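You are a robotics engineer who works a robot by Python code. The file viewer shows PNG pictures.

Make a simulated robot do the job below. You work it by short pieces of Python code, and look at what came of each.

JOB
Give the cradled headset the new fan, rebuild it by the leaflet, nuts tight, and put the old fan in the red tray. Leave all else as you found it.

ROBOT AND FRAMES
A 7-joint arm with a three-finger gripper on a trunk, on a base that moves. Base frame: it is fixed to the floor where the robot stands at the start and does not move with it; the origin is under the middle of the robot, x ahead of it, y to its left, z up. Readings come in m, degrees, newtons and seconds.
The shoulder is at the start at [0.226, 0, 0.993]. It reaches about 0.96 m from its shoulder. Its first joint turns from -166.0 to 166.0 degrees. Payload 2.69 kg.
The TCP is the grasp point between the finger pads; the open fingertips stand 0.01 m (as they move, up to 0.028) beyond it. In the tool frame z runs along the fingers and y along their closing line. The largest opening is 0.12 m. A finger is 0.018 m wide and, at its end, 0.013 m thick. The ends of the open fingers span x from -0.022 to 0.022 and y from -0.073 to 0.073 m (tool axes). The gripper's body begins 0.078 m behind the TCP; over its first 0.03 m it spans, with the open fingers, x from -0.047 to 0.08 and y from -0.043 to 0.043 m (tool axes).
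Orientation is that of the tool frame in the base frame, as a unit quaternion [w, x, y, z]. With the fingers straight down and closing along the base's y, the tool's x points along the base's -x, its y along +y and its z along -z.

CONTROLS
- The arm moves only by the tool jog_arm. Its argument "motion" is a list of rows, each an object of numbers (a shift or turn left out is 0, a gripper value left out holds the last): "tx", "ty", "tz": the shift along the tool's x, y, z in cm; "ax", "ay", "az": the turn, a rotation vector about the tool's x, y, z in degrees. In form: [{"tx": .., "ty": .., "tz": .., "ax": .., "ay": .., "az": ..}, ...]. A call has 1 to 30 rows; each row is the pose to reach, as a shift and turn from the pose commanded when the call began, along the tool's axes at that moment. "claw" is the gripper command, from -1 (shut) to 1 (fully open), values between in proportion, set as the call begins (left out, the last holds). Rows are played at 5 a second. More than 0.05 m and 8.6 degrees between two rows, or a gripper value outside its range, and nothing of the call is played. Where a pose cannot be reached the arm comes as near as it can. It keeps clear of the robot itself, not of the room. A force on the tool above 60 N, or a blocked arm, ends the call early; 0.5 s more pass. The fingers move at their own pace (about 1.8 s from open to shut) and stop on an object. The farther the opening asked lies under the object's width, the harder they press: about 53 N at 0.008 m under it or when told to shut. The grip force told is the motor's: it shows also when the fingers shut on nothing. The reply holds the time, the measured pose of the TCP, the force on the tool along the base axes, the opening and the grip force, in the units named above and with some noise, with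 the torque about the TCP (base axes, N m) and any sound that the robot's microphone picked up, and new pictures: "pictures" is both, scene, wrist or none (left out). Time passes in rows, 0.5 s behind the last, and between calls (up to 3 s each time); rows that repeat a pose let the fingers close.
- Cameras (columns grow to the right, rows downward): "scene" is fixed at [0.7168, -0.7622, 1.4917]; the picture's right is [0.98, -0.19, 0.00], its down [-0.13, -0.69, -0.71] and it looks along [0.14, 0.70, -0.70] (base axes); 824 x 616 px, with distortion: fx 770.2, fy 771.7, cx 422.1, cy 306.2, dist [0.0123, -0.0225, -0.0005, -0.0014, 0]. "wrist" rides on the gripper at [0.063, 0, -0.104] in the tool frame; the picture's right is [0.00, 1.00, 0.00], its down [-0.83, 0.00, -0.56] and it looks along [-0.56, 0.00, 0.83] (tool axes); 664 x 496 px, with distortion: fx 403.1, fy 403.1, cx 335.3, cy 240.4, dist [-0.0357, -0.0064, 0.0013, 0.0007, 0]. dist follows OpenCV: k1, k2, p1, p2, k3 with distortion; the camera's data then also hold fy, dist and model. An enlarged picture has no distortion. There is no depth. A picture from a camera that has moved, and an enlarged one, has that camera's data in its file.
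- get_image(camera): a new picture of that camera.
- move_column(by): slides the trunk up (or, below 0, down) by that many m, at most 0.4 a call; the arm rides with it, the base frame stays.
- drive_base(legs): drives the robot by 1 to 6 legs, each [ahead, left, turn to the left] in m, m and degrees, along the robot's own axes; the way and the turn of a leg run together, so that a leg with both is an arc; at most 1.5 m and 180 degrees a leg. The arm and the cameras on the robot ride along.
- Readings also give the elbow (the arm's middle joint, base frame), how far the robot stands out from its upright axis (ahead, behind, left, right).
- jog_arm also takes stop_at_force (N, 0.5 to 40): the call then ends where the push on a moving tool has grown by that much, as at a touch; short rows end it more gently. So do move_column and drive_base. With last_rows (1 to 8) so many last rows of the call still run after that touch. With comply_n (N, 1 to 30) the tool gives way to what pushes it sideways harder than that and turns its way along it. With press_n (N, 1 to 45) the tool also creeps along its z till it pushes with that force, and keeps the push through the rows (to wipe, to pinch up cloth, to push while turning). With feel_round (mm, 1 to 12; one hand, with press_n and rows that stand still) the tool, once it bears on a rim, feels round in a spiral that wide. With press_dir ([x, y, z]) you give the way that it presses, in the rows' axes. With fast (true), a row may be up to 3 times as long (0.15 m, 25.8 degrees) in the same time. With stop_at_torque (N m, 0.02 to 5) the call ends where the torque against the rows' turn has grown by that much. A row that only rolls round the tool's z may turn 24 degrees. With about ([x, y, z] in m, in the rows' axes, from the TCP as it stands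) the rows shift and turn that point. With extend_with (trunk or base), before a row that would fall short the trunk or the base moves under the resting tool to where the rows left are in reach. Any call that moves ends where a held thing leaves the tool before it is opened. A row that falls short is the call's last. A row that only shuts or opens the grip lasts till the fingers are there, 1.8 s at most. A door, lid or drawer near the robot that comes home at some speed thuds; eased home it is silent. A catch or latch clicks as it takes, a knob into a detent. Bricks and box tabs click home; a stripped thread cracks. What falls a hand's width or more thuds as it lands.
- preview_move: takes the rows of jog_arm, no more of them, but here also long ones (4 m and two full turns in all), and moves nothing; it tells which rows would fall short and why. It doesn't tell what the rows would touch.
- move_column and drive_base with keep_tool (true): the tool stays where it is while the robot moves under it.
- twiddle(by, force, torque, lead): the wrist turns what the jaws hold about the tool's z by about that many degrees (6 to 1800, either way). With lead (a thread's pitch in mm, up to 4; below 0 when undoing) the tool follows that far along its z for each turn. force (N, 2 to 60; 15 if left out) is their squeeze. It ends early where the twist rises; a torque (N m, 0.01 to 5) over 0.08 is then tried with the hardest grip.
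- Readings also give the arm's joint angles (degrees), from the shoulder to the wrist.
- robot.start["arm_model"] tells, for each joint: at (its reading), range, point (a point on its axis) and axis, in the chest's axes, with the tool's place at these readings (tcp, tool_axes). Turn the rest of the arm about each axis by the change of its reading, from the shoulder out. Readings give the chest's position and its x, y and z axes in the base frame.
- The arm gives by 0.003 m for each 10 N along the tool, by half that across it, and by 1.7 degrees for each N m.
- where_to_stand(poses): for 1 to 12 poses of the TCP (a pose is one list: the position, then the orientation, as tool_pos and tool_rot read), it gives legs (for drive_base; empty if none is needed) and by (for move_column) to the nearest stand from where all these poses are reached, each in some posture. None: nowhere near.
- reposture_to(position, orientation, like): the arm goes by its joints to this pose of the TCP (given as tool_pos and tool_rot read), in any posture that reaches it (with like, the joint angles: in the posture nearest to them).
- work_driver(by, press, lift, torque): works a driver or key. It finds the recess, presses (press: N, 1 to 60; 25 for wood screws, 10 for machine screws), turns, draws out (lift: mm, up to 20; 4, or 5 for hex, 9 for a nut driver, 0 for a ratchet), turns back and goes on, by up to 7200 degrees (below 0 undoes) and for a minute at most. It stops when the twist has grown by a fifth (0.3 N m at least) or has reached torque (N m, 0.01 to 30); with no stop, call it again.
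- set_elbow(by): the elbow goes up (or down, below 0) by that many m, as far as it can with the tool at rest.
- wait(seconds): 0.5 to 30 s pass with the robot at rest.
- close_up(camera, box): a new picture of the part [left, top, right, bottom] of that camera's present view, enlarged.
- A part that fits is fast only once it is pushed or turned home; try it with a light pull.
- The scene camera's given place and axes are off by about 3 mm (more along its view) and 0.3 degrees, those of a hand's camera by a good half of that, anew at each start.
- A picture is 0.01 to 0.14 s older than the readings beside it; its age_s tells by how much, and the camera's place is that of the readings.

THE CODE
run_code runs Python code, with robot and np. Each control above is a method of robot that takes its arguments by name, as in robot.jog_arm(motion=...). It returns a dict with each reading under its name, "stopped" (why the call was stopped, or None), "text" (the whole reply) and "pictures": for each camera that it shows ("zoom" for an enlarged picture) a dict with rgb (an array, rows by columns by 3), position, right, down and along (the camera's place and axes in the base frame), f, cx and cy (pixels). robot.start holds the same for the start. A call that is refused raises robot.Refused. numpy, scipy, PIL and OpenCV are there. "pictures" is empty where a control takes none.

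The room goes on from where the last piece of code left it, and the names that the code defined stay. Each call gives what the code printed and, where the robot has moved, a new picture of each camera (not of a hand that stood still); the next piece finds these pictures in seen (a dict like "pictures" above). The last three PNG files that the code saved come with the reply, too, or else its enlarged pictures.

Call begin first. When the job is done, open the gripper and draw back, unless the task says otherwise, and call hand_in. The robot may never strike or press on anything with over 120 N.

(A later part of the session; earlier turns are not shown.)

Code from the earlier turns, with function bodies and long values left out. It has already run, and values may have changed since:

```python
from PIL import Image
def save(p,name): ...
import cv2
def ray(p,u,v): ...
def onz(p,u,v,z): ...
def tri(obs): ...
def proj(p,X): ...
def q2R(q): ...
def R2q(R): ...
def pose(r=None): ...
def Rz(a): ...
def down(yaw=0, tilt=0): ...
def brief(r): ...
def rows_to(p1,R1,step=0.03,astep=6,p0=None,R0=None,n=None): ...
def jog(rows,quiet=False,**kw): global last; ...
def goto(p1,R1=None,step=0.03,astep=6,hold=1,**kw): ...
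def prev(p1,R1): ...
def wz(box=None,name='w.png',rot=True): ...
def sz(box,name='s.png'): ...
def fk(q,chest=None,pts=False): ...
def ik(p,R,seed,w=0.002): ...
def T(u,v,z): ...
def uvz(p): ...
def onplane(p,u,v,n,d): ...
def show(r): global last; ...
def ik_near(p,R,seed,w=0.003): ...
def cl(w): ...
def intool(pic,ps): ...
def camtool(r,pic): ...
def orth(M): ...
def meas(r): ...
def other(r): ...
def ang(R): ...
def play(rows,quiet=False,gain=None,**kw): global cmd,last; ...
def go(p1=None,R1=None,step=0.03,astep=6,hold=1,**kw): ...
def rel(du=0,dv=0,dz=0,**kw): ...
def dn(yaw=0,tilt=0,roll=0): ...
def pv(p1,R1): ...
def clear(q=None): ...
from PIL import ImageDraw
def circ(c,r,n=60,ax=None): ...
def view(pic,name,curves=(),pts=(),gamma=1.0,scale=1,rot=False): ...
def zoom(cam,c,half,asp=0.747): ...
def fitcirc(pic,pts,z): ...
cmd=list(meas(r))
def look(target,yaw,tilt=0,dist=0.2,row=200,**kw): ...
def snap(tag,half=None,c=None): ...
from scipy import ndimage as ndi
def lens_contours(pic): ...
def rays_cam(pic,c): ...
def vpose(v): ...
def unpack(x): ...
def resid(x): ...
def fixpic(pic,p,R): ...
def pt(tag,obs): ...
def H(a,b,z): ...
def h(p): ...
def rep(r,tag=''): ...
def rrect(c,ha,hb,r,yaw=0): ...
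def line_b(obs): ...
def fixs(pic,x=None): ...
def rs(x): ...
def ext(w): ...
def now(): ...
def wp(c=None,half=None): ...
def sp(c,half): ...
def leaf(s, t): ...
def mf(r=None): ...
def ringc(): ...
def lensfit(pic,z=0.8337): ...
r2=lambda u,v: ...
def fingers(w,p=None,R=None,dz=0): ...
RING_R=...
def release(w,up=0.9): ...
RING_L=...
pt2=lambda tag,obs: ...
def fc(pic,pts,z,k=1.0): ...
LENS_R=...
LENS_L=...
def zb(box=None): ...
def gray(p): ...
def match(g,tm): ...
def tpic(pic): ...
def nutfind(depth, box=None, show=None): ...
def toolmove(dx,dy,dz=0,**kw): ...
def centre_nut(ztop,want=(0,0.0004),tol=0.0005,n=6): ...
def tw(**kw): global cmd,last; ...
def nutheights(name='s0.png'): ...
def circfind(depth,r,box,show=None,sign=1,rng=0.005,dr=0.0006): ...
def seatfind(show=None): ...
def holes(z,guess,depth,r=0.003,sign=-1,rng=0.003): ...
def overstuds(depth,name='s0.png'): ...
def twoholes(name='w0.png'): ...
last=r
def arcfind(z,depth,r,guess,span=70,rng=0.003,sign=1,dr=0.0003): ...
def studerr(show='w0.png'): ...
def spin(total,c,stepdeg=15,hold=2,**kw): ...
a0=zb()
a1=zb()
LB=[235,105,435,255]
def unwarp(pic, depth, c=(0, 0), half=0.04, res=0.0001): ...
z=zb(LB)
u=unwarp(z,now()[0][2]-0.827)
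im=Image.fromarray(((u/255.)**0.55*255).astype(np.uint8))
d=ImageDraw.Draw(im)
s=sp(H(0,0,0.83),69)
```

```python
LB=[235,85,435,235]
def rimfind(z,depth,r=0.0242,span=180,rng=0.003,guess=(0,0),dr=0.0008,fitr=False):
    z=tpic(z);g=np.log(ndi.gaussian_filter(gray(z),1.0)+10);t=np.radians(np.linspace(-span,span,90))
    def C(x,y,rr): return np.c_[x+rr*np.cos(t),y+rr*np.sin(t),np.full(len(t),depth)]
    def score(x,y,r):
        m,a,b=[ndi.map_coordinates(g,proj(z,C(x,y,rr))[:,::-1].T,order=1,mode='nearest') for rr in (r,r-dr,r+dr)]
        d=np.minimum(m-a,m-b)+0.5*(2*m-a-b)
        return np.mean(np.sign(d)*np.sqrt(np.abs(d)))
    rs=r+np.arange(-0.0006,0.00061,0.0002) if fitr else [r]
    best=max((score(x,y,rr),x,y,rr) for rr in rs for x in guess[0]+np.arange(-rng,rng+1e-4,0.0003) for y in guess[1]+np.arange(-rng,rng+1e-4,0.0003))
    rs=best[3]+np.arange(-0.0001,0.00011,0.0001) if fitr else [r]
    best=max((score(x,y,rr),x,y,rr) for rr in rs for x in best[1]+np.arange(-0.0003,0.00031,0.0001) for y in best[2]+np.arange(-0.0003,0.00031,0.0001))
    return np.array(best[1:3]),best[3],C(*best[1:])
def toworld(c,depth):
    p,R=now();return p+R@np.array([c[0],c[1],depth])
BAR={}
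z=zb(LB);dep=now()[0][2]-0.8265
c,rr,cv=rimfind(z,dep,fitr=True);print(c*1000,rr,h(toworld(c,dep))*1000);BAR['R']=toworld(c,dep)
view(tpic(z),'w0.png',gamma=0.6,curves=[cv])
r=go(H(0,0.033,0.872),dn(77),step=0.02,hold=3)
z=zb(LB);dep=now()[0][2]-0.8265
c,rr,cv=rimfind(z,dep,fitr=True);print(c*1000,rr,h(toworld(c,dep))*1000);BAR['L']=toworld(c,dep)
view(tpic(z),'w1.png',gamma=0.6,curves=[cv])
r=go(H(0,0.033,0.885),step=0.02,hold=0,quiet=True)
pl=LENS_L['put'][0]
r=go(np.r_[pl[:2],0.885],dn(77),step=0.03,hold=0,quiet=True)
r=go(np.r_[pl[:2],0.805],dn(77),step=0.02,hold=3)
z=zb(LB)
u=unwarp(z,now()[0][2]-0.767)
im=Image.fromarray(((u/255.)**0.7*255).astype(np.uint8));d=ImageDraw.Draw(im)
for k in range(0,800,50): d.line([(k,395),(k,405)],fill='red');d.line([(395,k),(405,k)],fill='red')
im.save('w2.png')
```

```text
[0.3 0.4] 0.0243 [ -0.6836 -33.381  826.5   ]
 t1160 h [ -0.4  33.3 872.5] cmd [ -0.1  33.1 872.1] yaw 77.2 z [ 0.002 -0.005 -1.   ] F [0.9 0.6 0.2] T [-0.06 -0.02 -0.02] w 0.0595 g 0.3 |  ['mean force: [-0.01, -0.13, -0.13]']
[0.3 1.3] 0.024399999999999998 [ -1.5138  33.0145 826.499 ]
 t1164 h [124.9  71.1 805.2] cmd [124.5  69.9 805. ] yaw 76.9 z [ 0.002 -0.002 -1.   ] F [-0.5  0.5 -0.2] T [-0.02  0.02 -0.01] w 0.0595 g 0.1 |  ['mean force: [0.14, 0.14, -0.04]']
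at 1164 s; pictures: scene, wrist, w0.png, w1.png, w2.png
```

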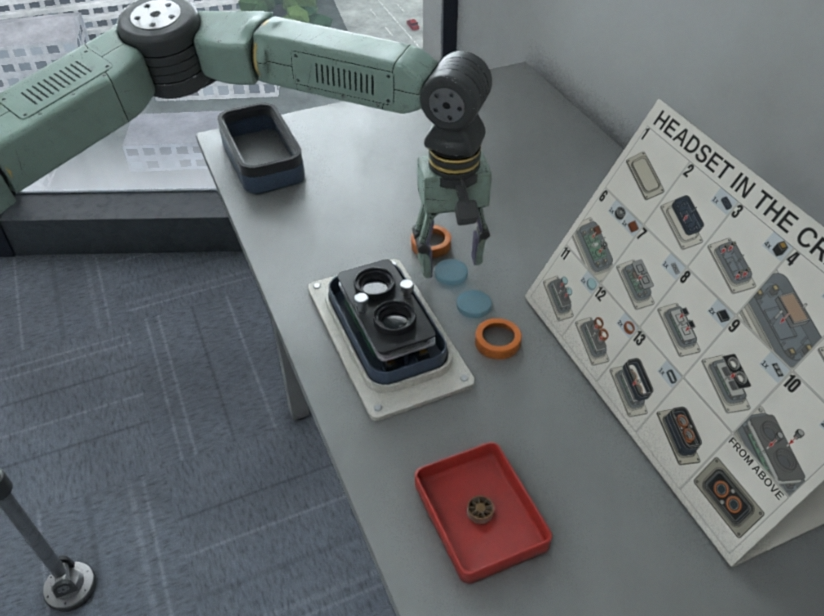

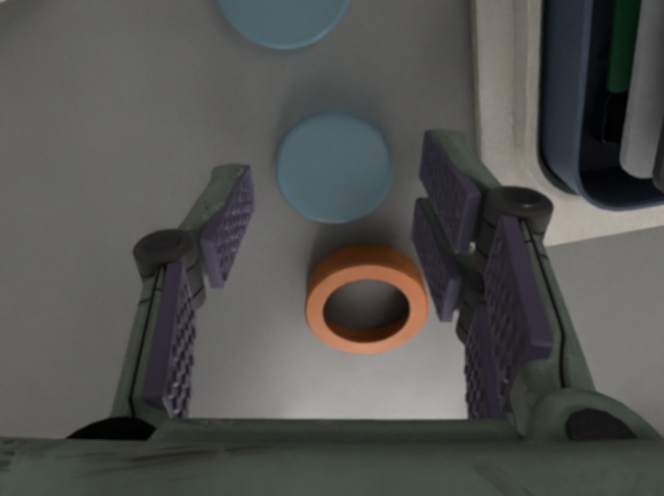

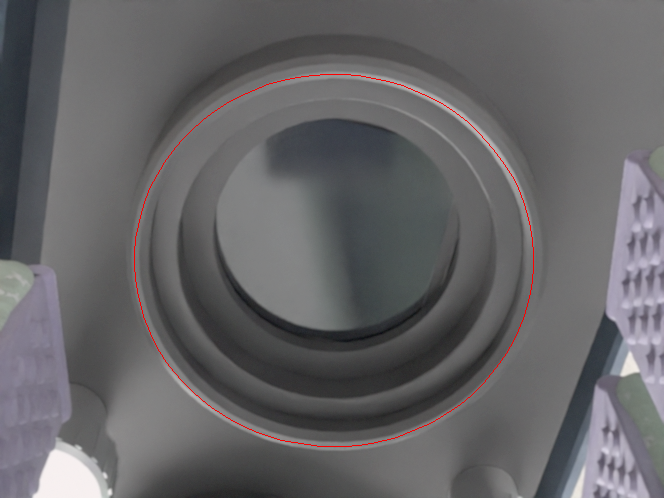

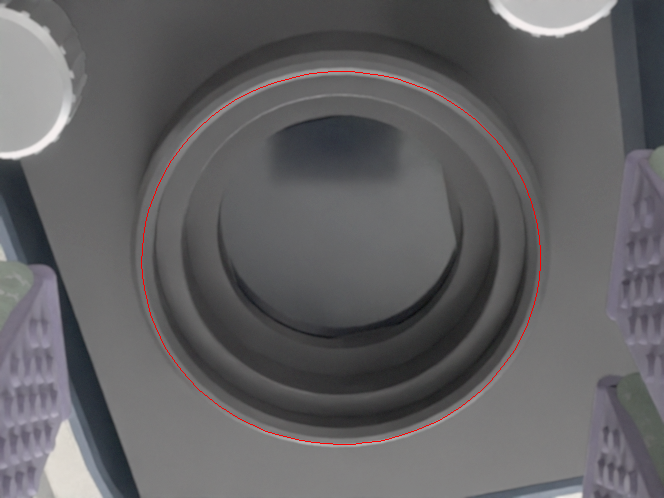

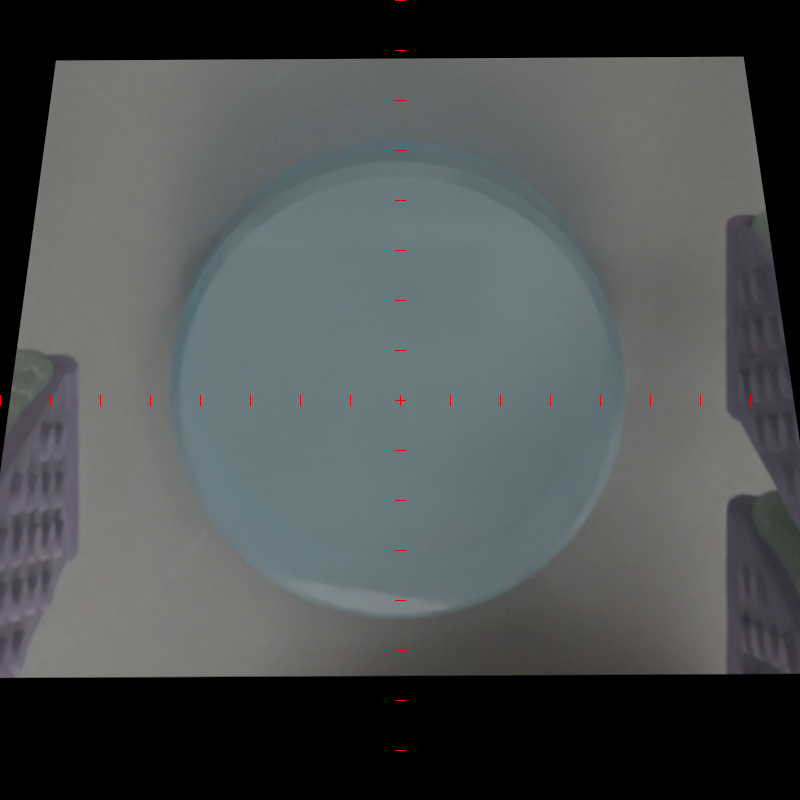

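```python
def lensfind(z,dbot,rng=0.003,show=None):
    # dbot: tool depth of the lens' underside
    z=tpic(z);a=np.asarray(z['rgb']).astype(float)
    s=ndi.gaussian_filter((a[...,1]+a[...,2]-2*a[...,0])/(a.sum(2)+20),1.0)
    t1=np.radians(np.linspace(-55,55,40));t2=np.radians(np.linspace(125,235,40))
    def C(x,y,rr): return np.r_[np.c_[x+rr*np.cos(t1),y+rr*np.sin(t1),np.full(40,dbot-0.0008)],np.c_[x+rr*np.cos(t2),y+rr*np.sin(t2),np.full(40,dbot-0.008)]]
    def score(x,y,r):
        i,o=[ndi.map_coordinates(s,proj(z,C(x,y,rr))[:,::-1].T,order=1,mode='nearest') for rr in (r-0.0004,r+0.0004)]
        return np.mean(i-o)
    best=max((score(x,y,r),x,y,r) for r in (0.0223,0.0226,0.0229) for x in np.arange(-rng,rng+1e-4,0.0003) for y in np.arange(-rng,rng+1e-4,0.0003))
    best=max((score(x,y,r),x,y,r) for r in best[3]+np.array([-1e-4,0,1e-4]) for x in best[1]+np.arange(-0.0003,0.00031,0.0001) for y in best[2]+np.arange(-0.0003,0.00031,0.0001))
    cv=C(*best[1:])
    if show: view(z,show,gamma=0.7,curves=[cv[:40],cv[40:]])
    return np.array(best[1:3]),best[3]
LB2=[235,105,435,255]
def centre_lens(tol=0.0005):
    for i in range(5):
        c,rr=lensfind(zb(LB2),now()[0][2]-0.759,show='w0.png');e=c-np.array([0,0.0004]);print((c*1000).round(2),rr)
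        if np.linalg.norm(e)<tol: return
        toolmove(*(e*0.85),quiet=True)
r=rel(0,0,0.7917-cmd[0][2],step=0.004,hold=3,stop_at_force=4)
centre_lens()
print(h(meas(last)[0])*1000, LENS_L['w'])
```

```text
t1166 h [125.2  69.6 792.6] cmd [124.5  69.9 791.7] yaw 77.0 z [ 0.    -0.002 -1.   ] F [ 0.1 -0.6  0. ] T [-0.02  0.   -0.02] w 0.0595 g 0.0 |  ['mean force: [0.07, 0.09, 0.18]']
[0.4 0.2] 0.0229
[125.1831  69.5853 792.6495] 0.0452
at 1166 s; pictures: scene, wrist, w0.png
```

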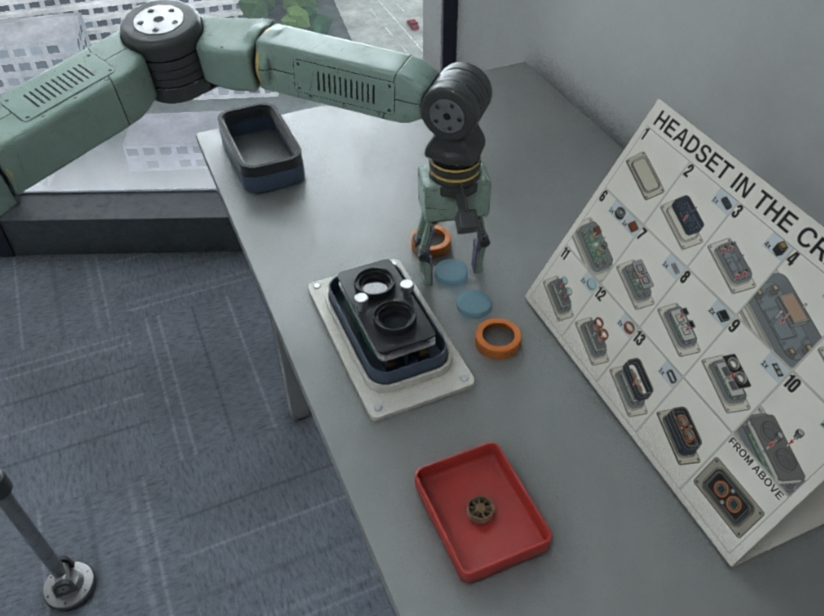

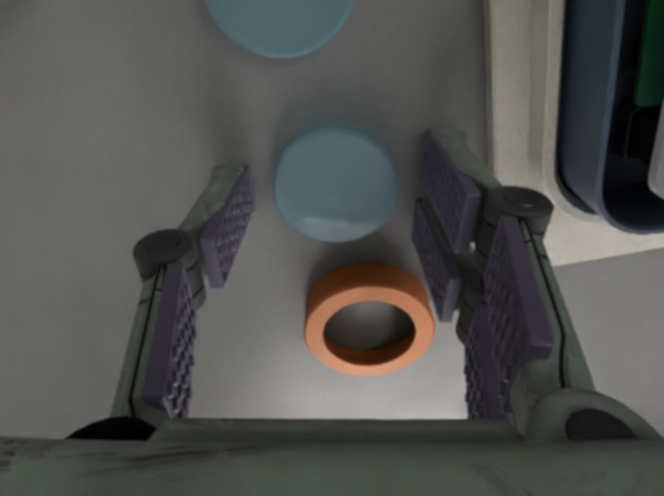

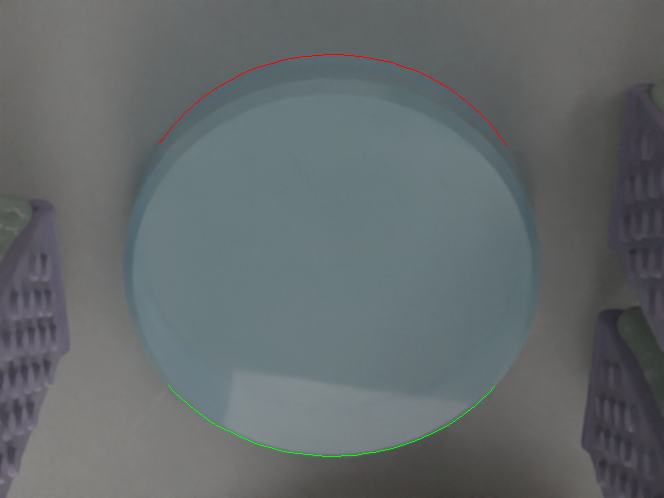

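```python
r=rel(0,0,-0.0004,hold=2,quiet=True)
r=play([{}]*3,claw=cl(0.050),quiet=True)
r=play([{}]*5,claw=cl(0.0428))
zl=now()[0][2];print(zl)
c0,rr=lensfind(zb(LB2),zl-0.759,show='w0.png');print(c0*1000,rr)
r=rel(0,0,0.012,step=0.003,hold=2)
c1,rr=lensfind(zb(LB2),zl-0.759,show='w1.png');print(c1*1000,rr)
s=sp(now()[0]-[0,0,0.03],52);view(s,'s0.png',gamma=0.8)
```

```text
t1169 h [125.1  70.5 791.6] cmd [124.6  70.1 791.3] yaw 76.9 z [ 0.002 -0.002 -1.   ] F [-0.4 -0.3  1.3] T [ 0.    0.   -0.03] w 0.0449 g 9.8 |  ['mean force: [0.04, -0.39, 0.96]']
0.7914735904133804
[0.6 0.2] 0.0228
 t1170 h [124.6  68.9 804.2] cmd [124.6  70.1 803.3] yaw 76.9 z [ 0.003 -0.003 -1.   ] F [ 0.2 -0.4 -0.6] T [ 0.    0.02 -0.01] w 0.0449 g 9.7 |  ['mean force: [0.27, -0.2, -0.19]']
[0.6 0.1] 0.0228
at 1170 s; pictures: scene, wrist, w0.png, w1.png, s0.png
```

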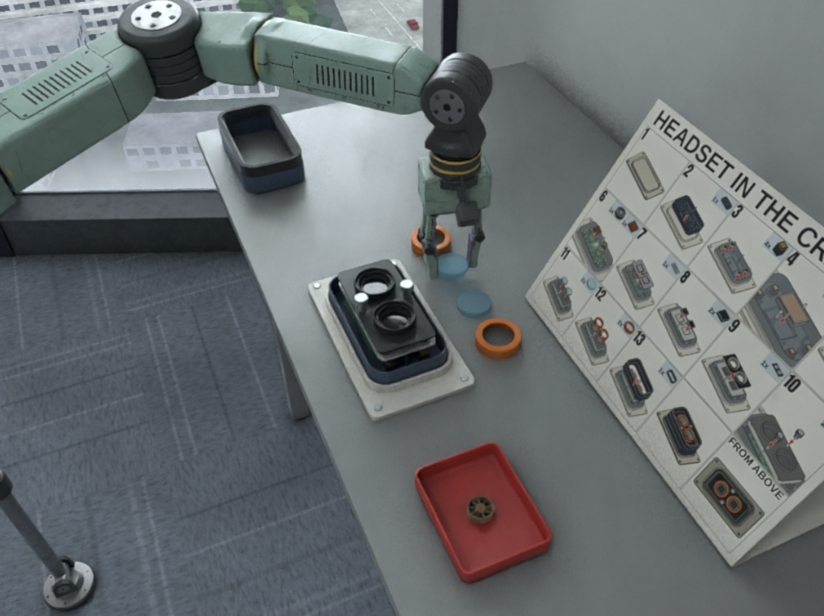

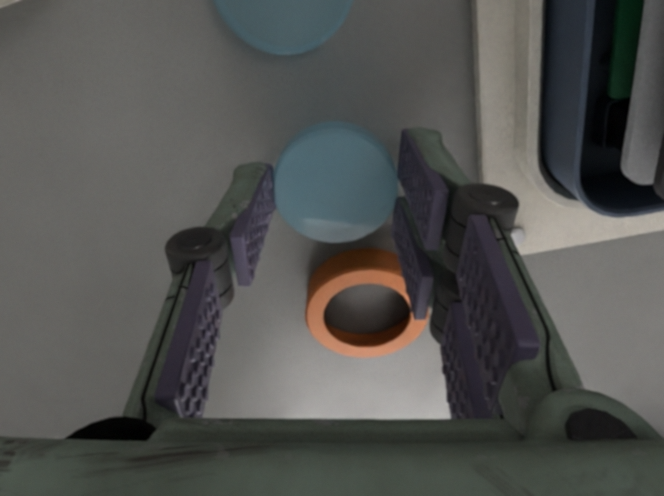

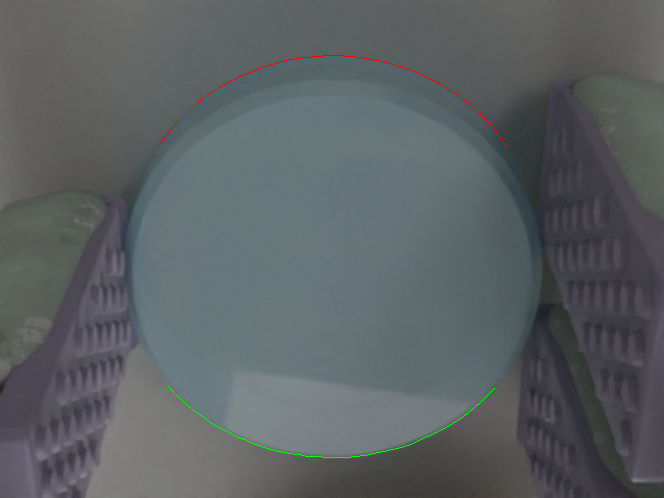

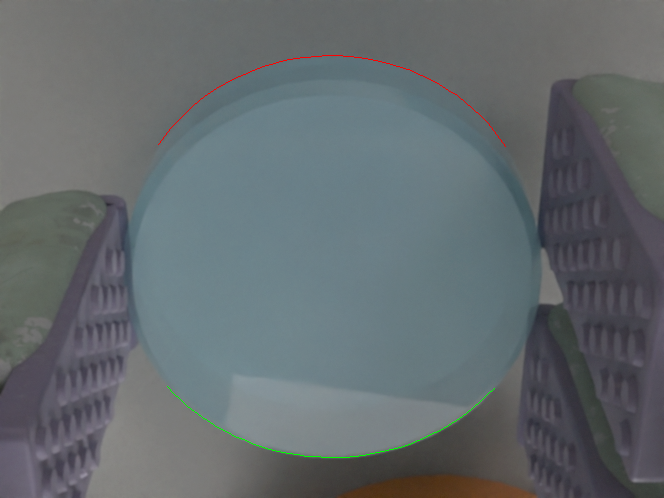

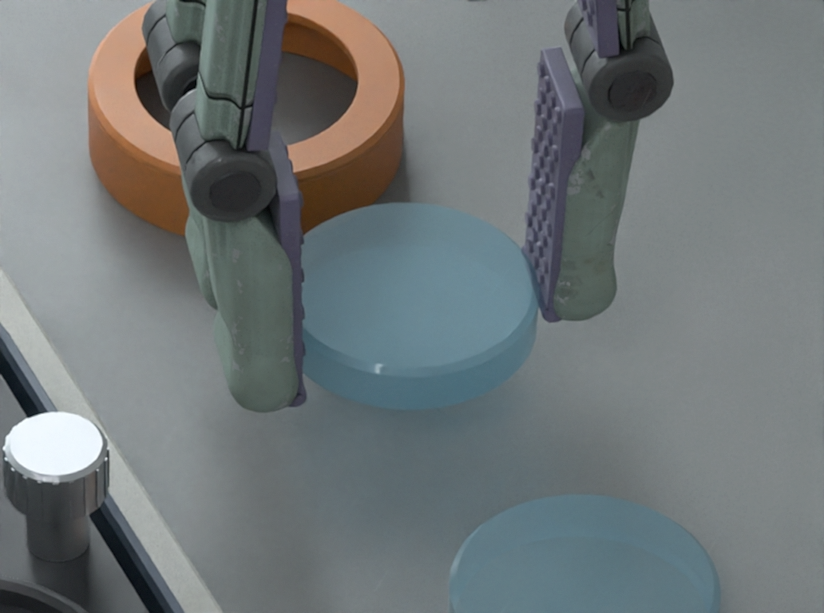

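```python
p=cmd[0].copy();p[2]=0.888
r=go(p,step=0.015,hold=0,quiet=True)
def over(target,c,z,R):
    d=R@np.array([c[0],c[1],0]);return np.r_[target[:2]-d[:2],z]
r=go(over(BAR['L'],c1,0.888,dn(77)),dn(77),step=0.015,hold=0,quiet=True)
r=go(over(BAR['L'],c1,0.868,dn(77)),dn(77),step=0.005,hold=3)
def barerr(cl_,show='w0.png'):
    z=zb(LB);dep=now()[0][2]-0.8265
    c,rr,cv=rimfind(z,dep,r=0.0243,span=65,rng=0.0024,guess=cl_)
    view(tpic(z),show,gamma=0.6,curves=[cv]);return c-cl_
e=barerr(c1);print(e*1000)
c2,rr=lensfind(zb(LB2),zl-0.759,show='w1.png');print(c2*1000,rr)
s=sp(H(0,0.033,0.83),52);view(s,'s0.png',gamma=0.8)
```

```text
t1176 h [ -1.1  33.3 868.4] cmd [ -1.2  33.5 868.1] yaw 76.9 z [ 0.002 -0.002 -1.   ] F [-0.2 -0.2 -0.1] T [-0.   -0.01  0.03] w 0.0449 g 9.3 |  ['mean force: [0.15, -0.02, -0.32]']
[-0.2 -0.3]
[0.8 0.2] 0.022699999999999998
at 1176 s; pictures: scene, wrist, w0.png, w1.png, s0.png
```

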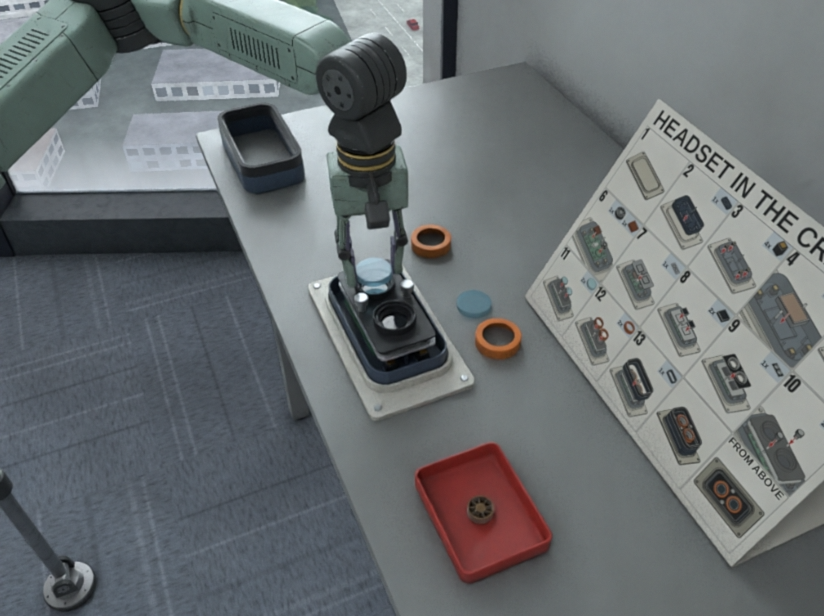

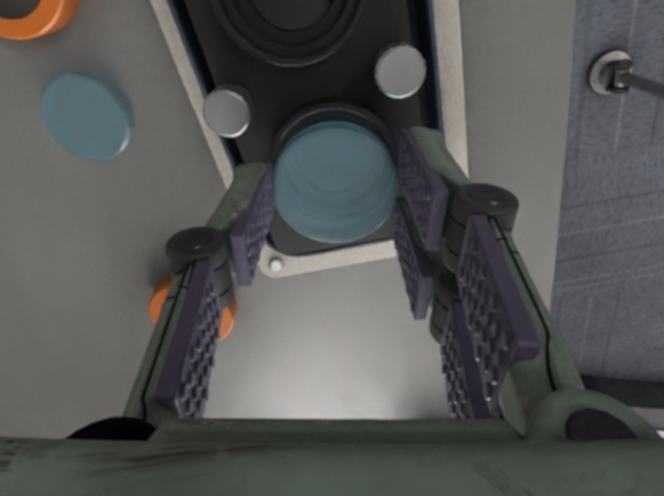

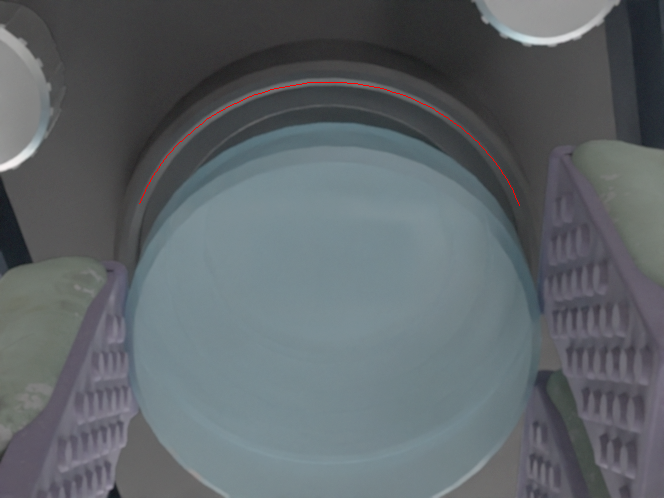

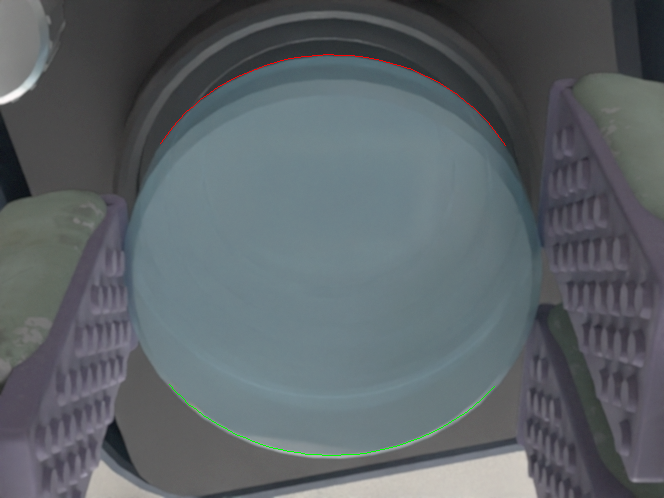

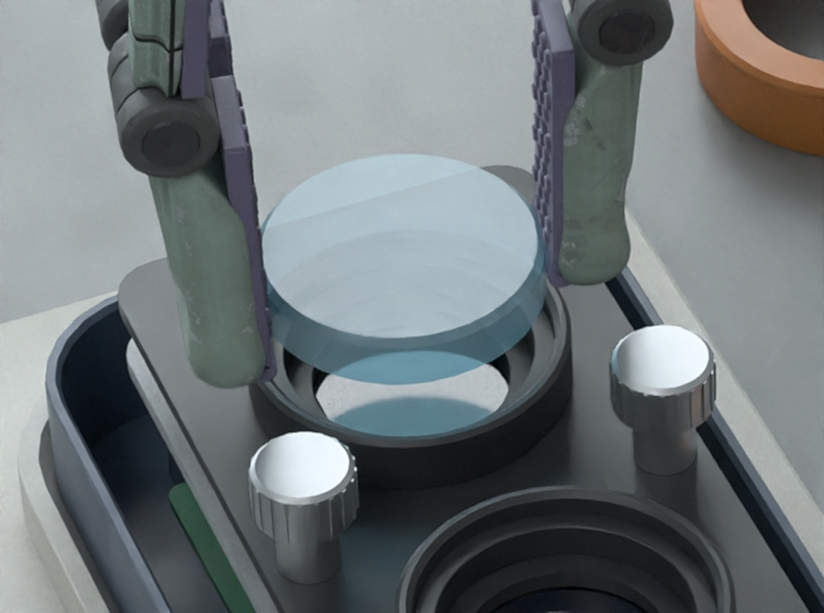

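```python
r=rel(0,0,0.862-cmd[0][2],step=0.002,hold=3)
e=barerr(c1);print(e*1000)
for i in range(4):
    if np.linalg.norm(e)<0.0005: break
    r=toolmove(*(e*0.8),quiet=True);e=barerr(c1);print(e*1000)
r=rel(0,0,0.8535-cmd[0][2],step=0.0007,hold=0,stop_at_force=2)
z=zb(LB2);view(z,'w1.png',gamma=0.7)
s=sp(H(0,0.033,0.83),52);view(s,'s0.png',gamma=0.8)
```

```text
t1177 h [ -0.9  33.6 862.3] cmd [ -1.2  33.5 862. ] yaw 77.0 z [ 0.001 -0.001 -1.   ] F [-0.1 -0.2  0.2] T [ 0.   -0.04  0.  ] w 0.0449 g 8.7 |  ['mean force: [0.16, 0.03, -0.17]']
[-0. -0.]
 t1180 h [ -1.2  32.5 856.2] cmd [ -1.2  32.5 856.2] yaw 76.9 z [ 0.003 -0.003 -1.   ] F [-0.4 -0.3  0.2] T [-0.02  0.01 -0.02] w 0.0449 g 9.5 | stopped in row 12: the force on the tool changed by as much as was ask []
at 1180 s; pictures: scene, wrist, w0.png, w1.png, s0.png
```

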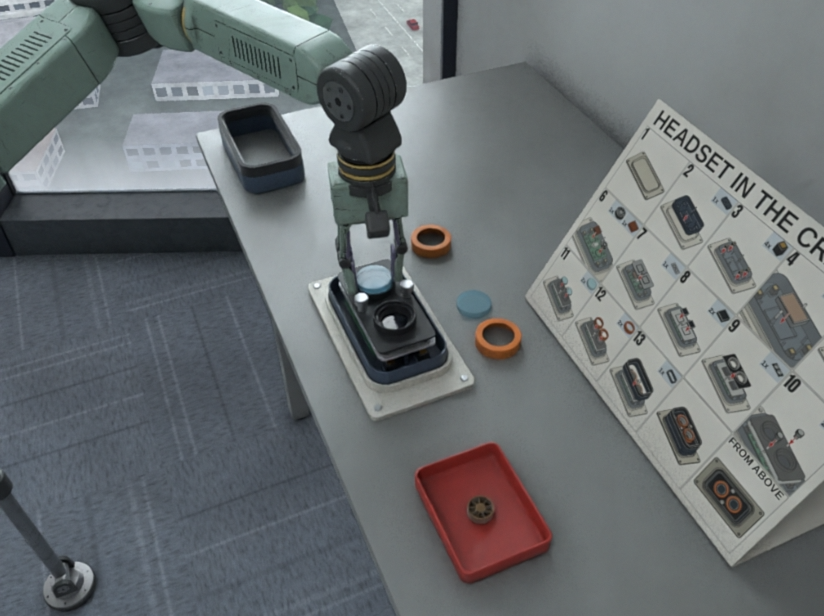

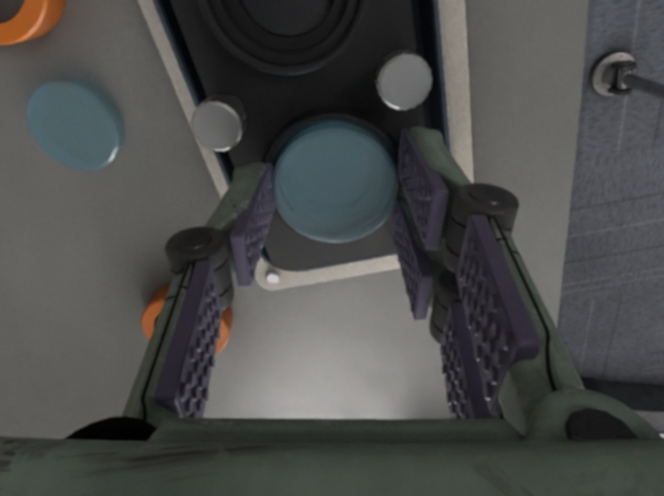

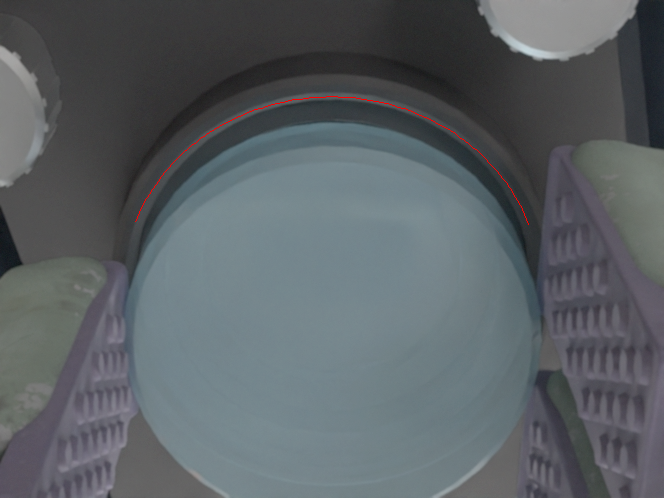

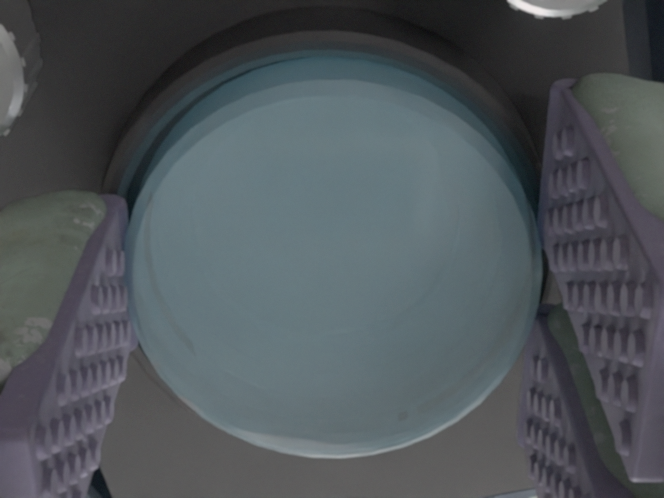

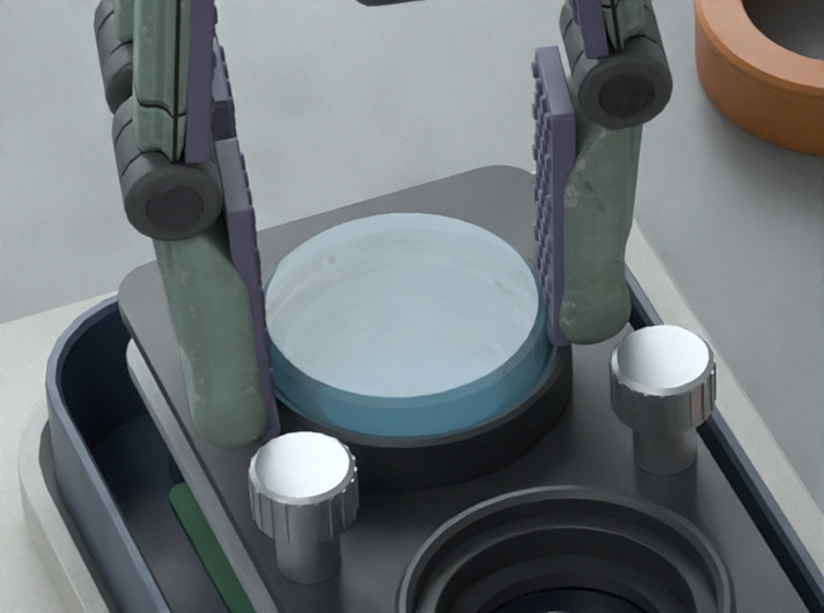

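```python
r=go(np.r_[H(-0.0009,0.0330,0)[:2],0.8545],step=0.0006,hold=4,gain=0)
print(mf())
z=zb(LB2);view(z,'w1.png',gamma=0.7)
r=play([{}]*4,claw=cl(0.058))
r=rel(0,0,0.015,step=0.005,hold=2)
c,rr=lensfind(zb(LB),now()[0][2]-0.8227,show='w0.png');print(c*1000,rr,h(toworld(c,0.04))*1000)
s=sp(H(0,0.033,0.83),52);view(s,'s0.png',gamma=0.8)
```

```text
t1182 h [ -0.9  33.  856.1] cmd [ -0.9  33.  854.5] yaw 77.0 z [ 0.003 -0.003 -1.   ] F [-0.  -0.1  4.1] T [-0.02  0.04  0.01] w 0.0449 g 9.2 |  ['mean force: [0.17, -0.41, 4.67]']
[ 0.0761 -0.4373  4.67  ]
 t1183 h [ -0.9  33.  856.2] cmd [ -0.9  33.  854.8] yaw 77.0 z [ 0.001 -0.003 -1.   ] F [-0.1  0.3  0.9] T [ 0.03  0.   -0.02] w 0.0584 g 0.3 |  ['mean force: [-0.09, -0.08, 0.05]']
 t1185 h [ -0.3  34.3 869.4] cmd [ -0.9  33.  869.8] yaw 76.9 z [ 0.002 -0.003 -1.   ] F [-0.4  0.1 -0.3] T [ 0.04  0.   -0.01] w 0.0584 g 0.1 |  ['mean force: [-0.15, -0.13, 0.3]']
[0.8 1.4] 0.023 [ -2.0356  33.0657 829.6385]
at 1185 s; pictures: scene, wrist, w1.png, w0.png, s0.png
```

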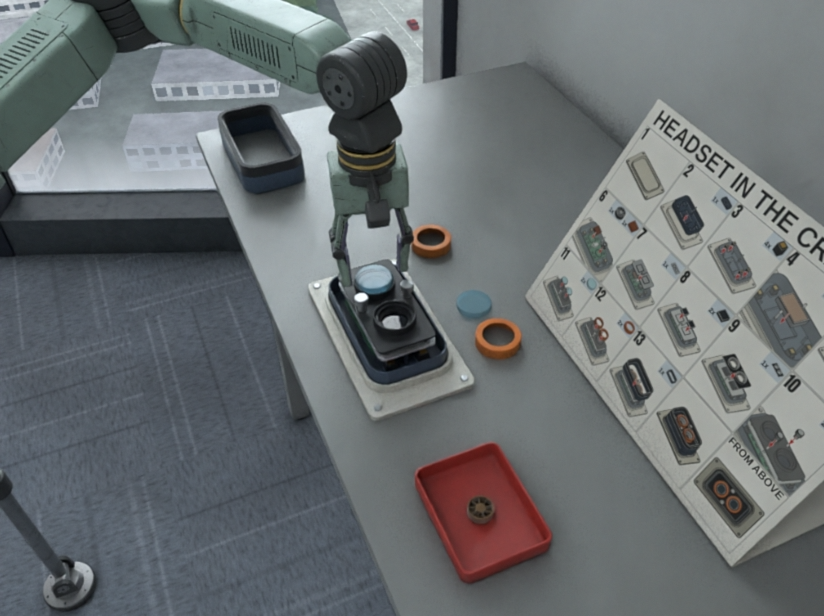

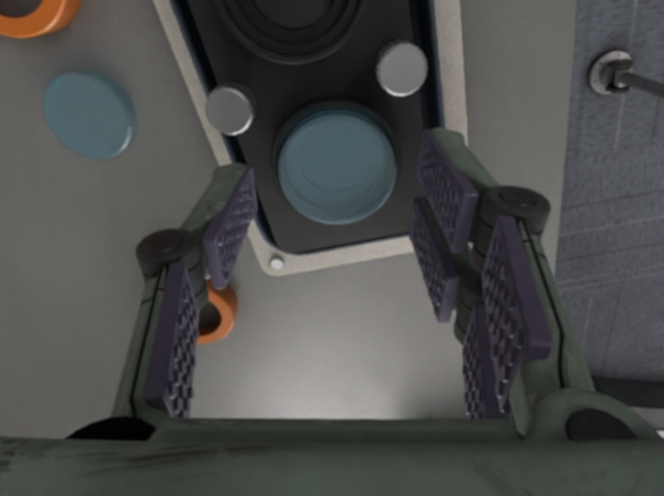

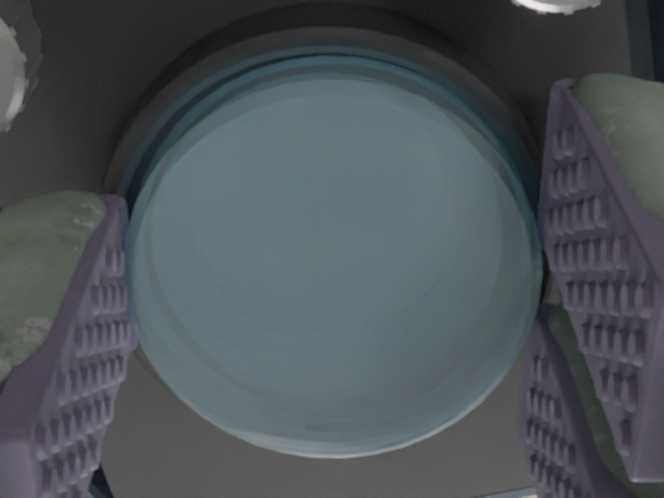

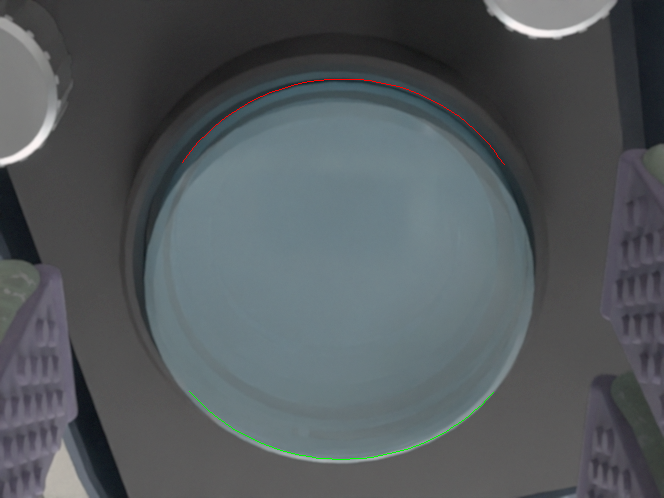

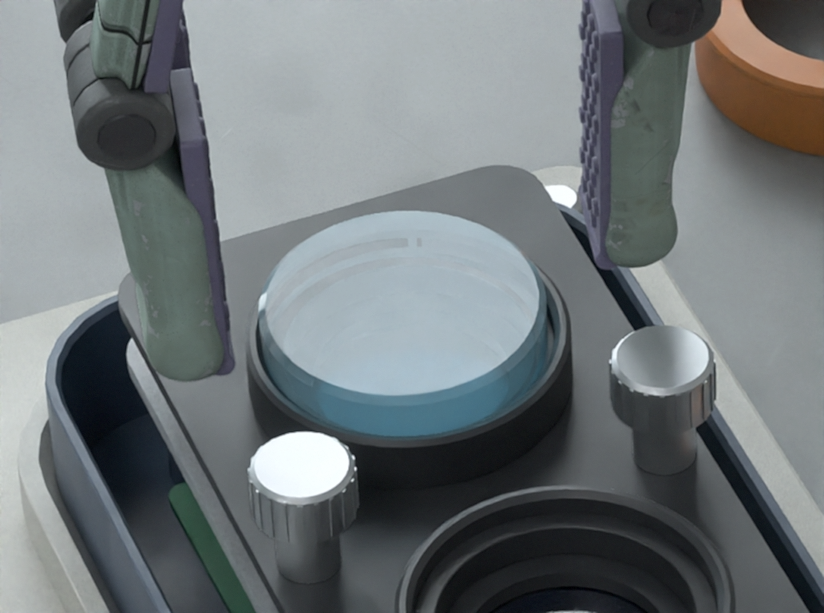

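```python
cands=[k for k,v in globals().items() if isinstance(v,dict) and 'rgb' in v]
print(cands)
view(LENS_L['pic0'],'w0.png',gamma=0.7)
view(LENS_R['pic1'],'w1.png',gamma=0.7)
s=sp(H(0,0.033,0.83),52)
cb=np.array([-0.0003,0.0308])
view(s,'s0.png',gamma=0.7,scale=1.5,curves=[circ(H(*cb,0.8268),0.0243),circ(H(cb[0]-0.0005,cb[1],0.8327),0.0217)])
```

```text
['S0', 'W0', 'z', 'Wa', 'P', 'Wb', 'pb', 's', 'f1', 'ft', 'pic', 't', 'Wc', 'pc', 'A_', 'B_', 'C_', 'V8', 'V9', 'zs', 'REF_S', 'ZS', 'HOOD_PIC0', 'z1', 'HOOD_PIC1', 'A1', 'A2', 'A3', 'B1', 'B2', 'a0', 'N0', 'N1', 'z0', 'NUT_TOP0', 'za', 'zc', 'S_NUT0', 'C1', 'C2', 'D1', 'D1z', 'D2', 'SF', 'E1', 'E1z', 'E2', 'C3', 'E3', 'SC_CARR', 'zt_', 'a1']
at 1185 s; pictures: w0.png, w1.png, s0.png
```

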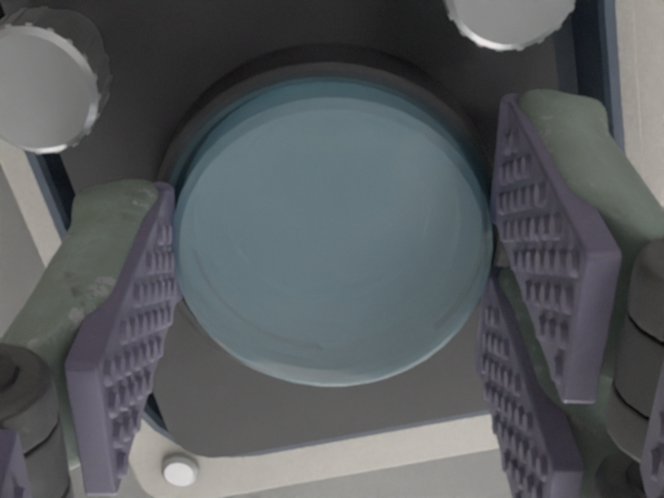

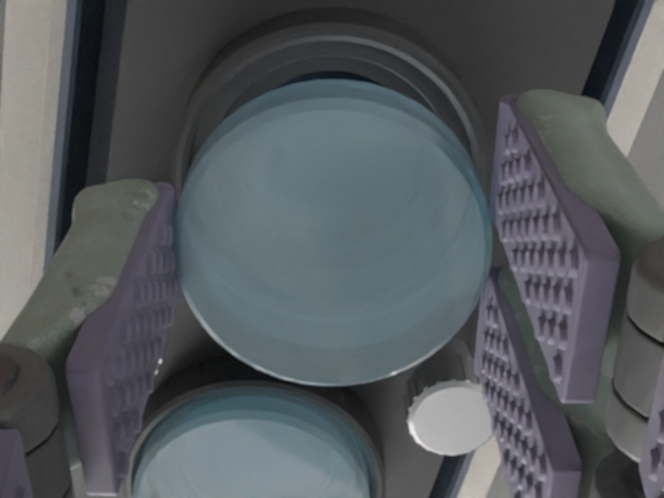

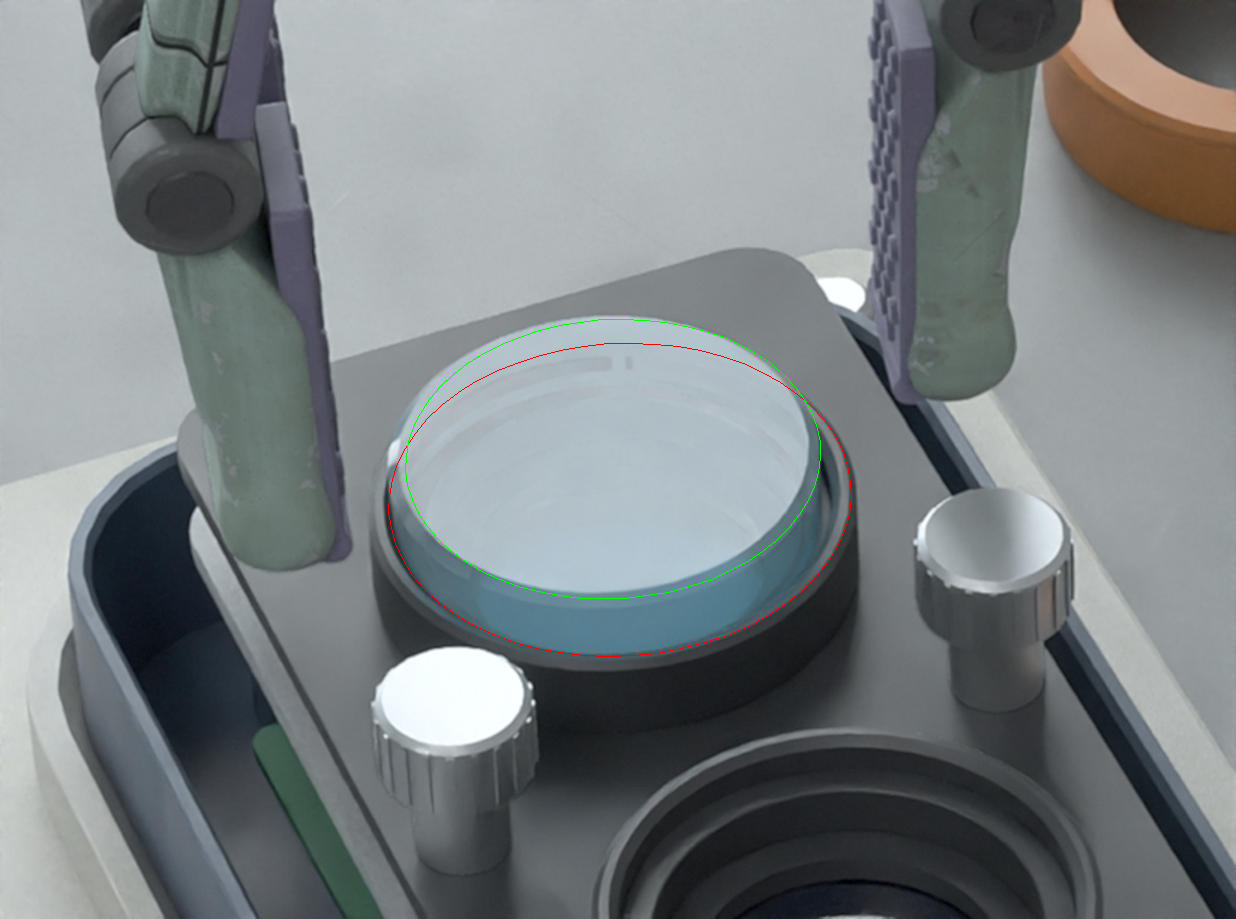

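```python
r=go(H(0,0.033,0.888),step=0.02,hold=0,quiet=True,claw=cl(0.06))
pl=LENS_R['put'][0]
r=go(np.r_[pl[:2],0.888],dn(103),step=0.03,hold=0,quiet=True)
r=go(np.r_[pl[:2],0.805],dn(103),step=0.02,hold=1,quiet=True)
r=rel(0,0,0.7914-cmd[0][2],step=0.004,hold=3,stop_at_force=4)
centre_lens()
print(h(meas(last)[0])*1000)
r=play([{}]*3,claw=cl(0.050),quiet=True)
r=play([{}]*5,claw=cl(0.0428))
zl=now()[0][2];print(zl)
c0,rr=lensfind(zb(LB2),zl-0.759,show='w0.png');print(c0*1000,rr)
r=rel(0,0,0.012,step=0.003,hold=2)
c1,rr=lensfind(zb(LB2),zl-0.759,show='w1.png');print(c1*1000,rr)
s=sp(now()[0]-[0,0,0.03],52);view(s,'s0.png',gamma=0.8)
```

```text
t1190 h [125.   -0.1 791.7] cmd [125.4   0.3 791.4] yaw 103.0 z [-0.002  0.002 -1.   ] F [-0.1 -0.4  0.8] T [0.02 0.01 0.05] w 0.0605 g 0.0 |  ['mean force: [-0.12, 0.09, 0.06]']
[ 0.3 -0.2] 0.0228
[-0.  -0.2] 0.0229
[-0.7  0.6] 0.023
[0.8 0.4] 0.0229
[0.2 0.7] 0.0229
[126.5099   1.0285 791.1939]
 t1196 h [126.5   1.1 790.4] cmd [126.4   0.5 791. ] yaw 102.9 z [-0.003  0.003 -1.   ] F [0.7 0.2 0. ] T [ 0.02 -0.    0.01] w 0.0454 g 10.9 |  ['mean force: [0.13, 0.07, -0.11]']
0.790732023843193
[0.4 0.1] 0.0228
 t1197 h [126.1   1.2 802.3] cmd [126.4   0.5 803. ] yaw 102.9 z [-0.002  0.002 -1.   ] F [ 0.6  0.3 -0.4] T [-0.02  0.    0.03] w 0.0454 g 11.1 |  ['mean force: [0.26, -0.01, 0.4]']
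[0.4 0.1] 0.0228
at 1197 s; pictures: scene, wrist, w0.png, w1.png, s0.png
```

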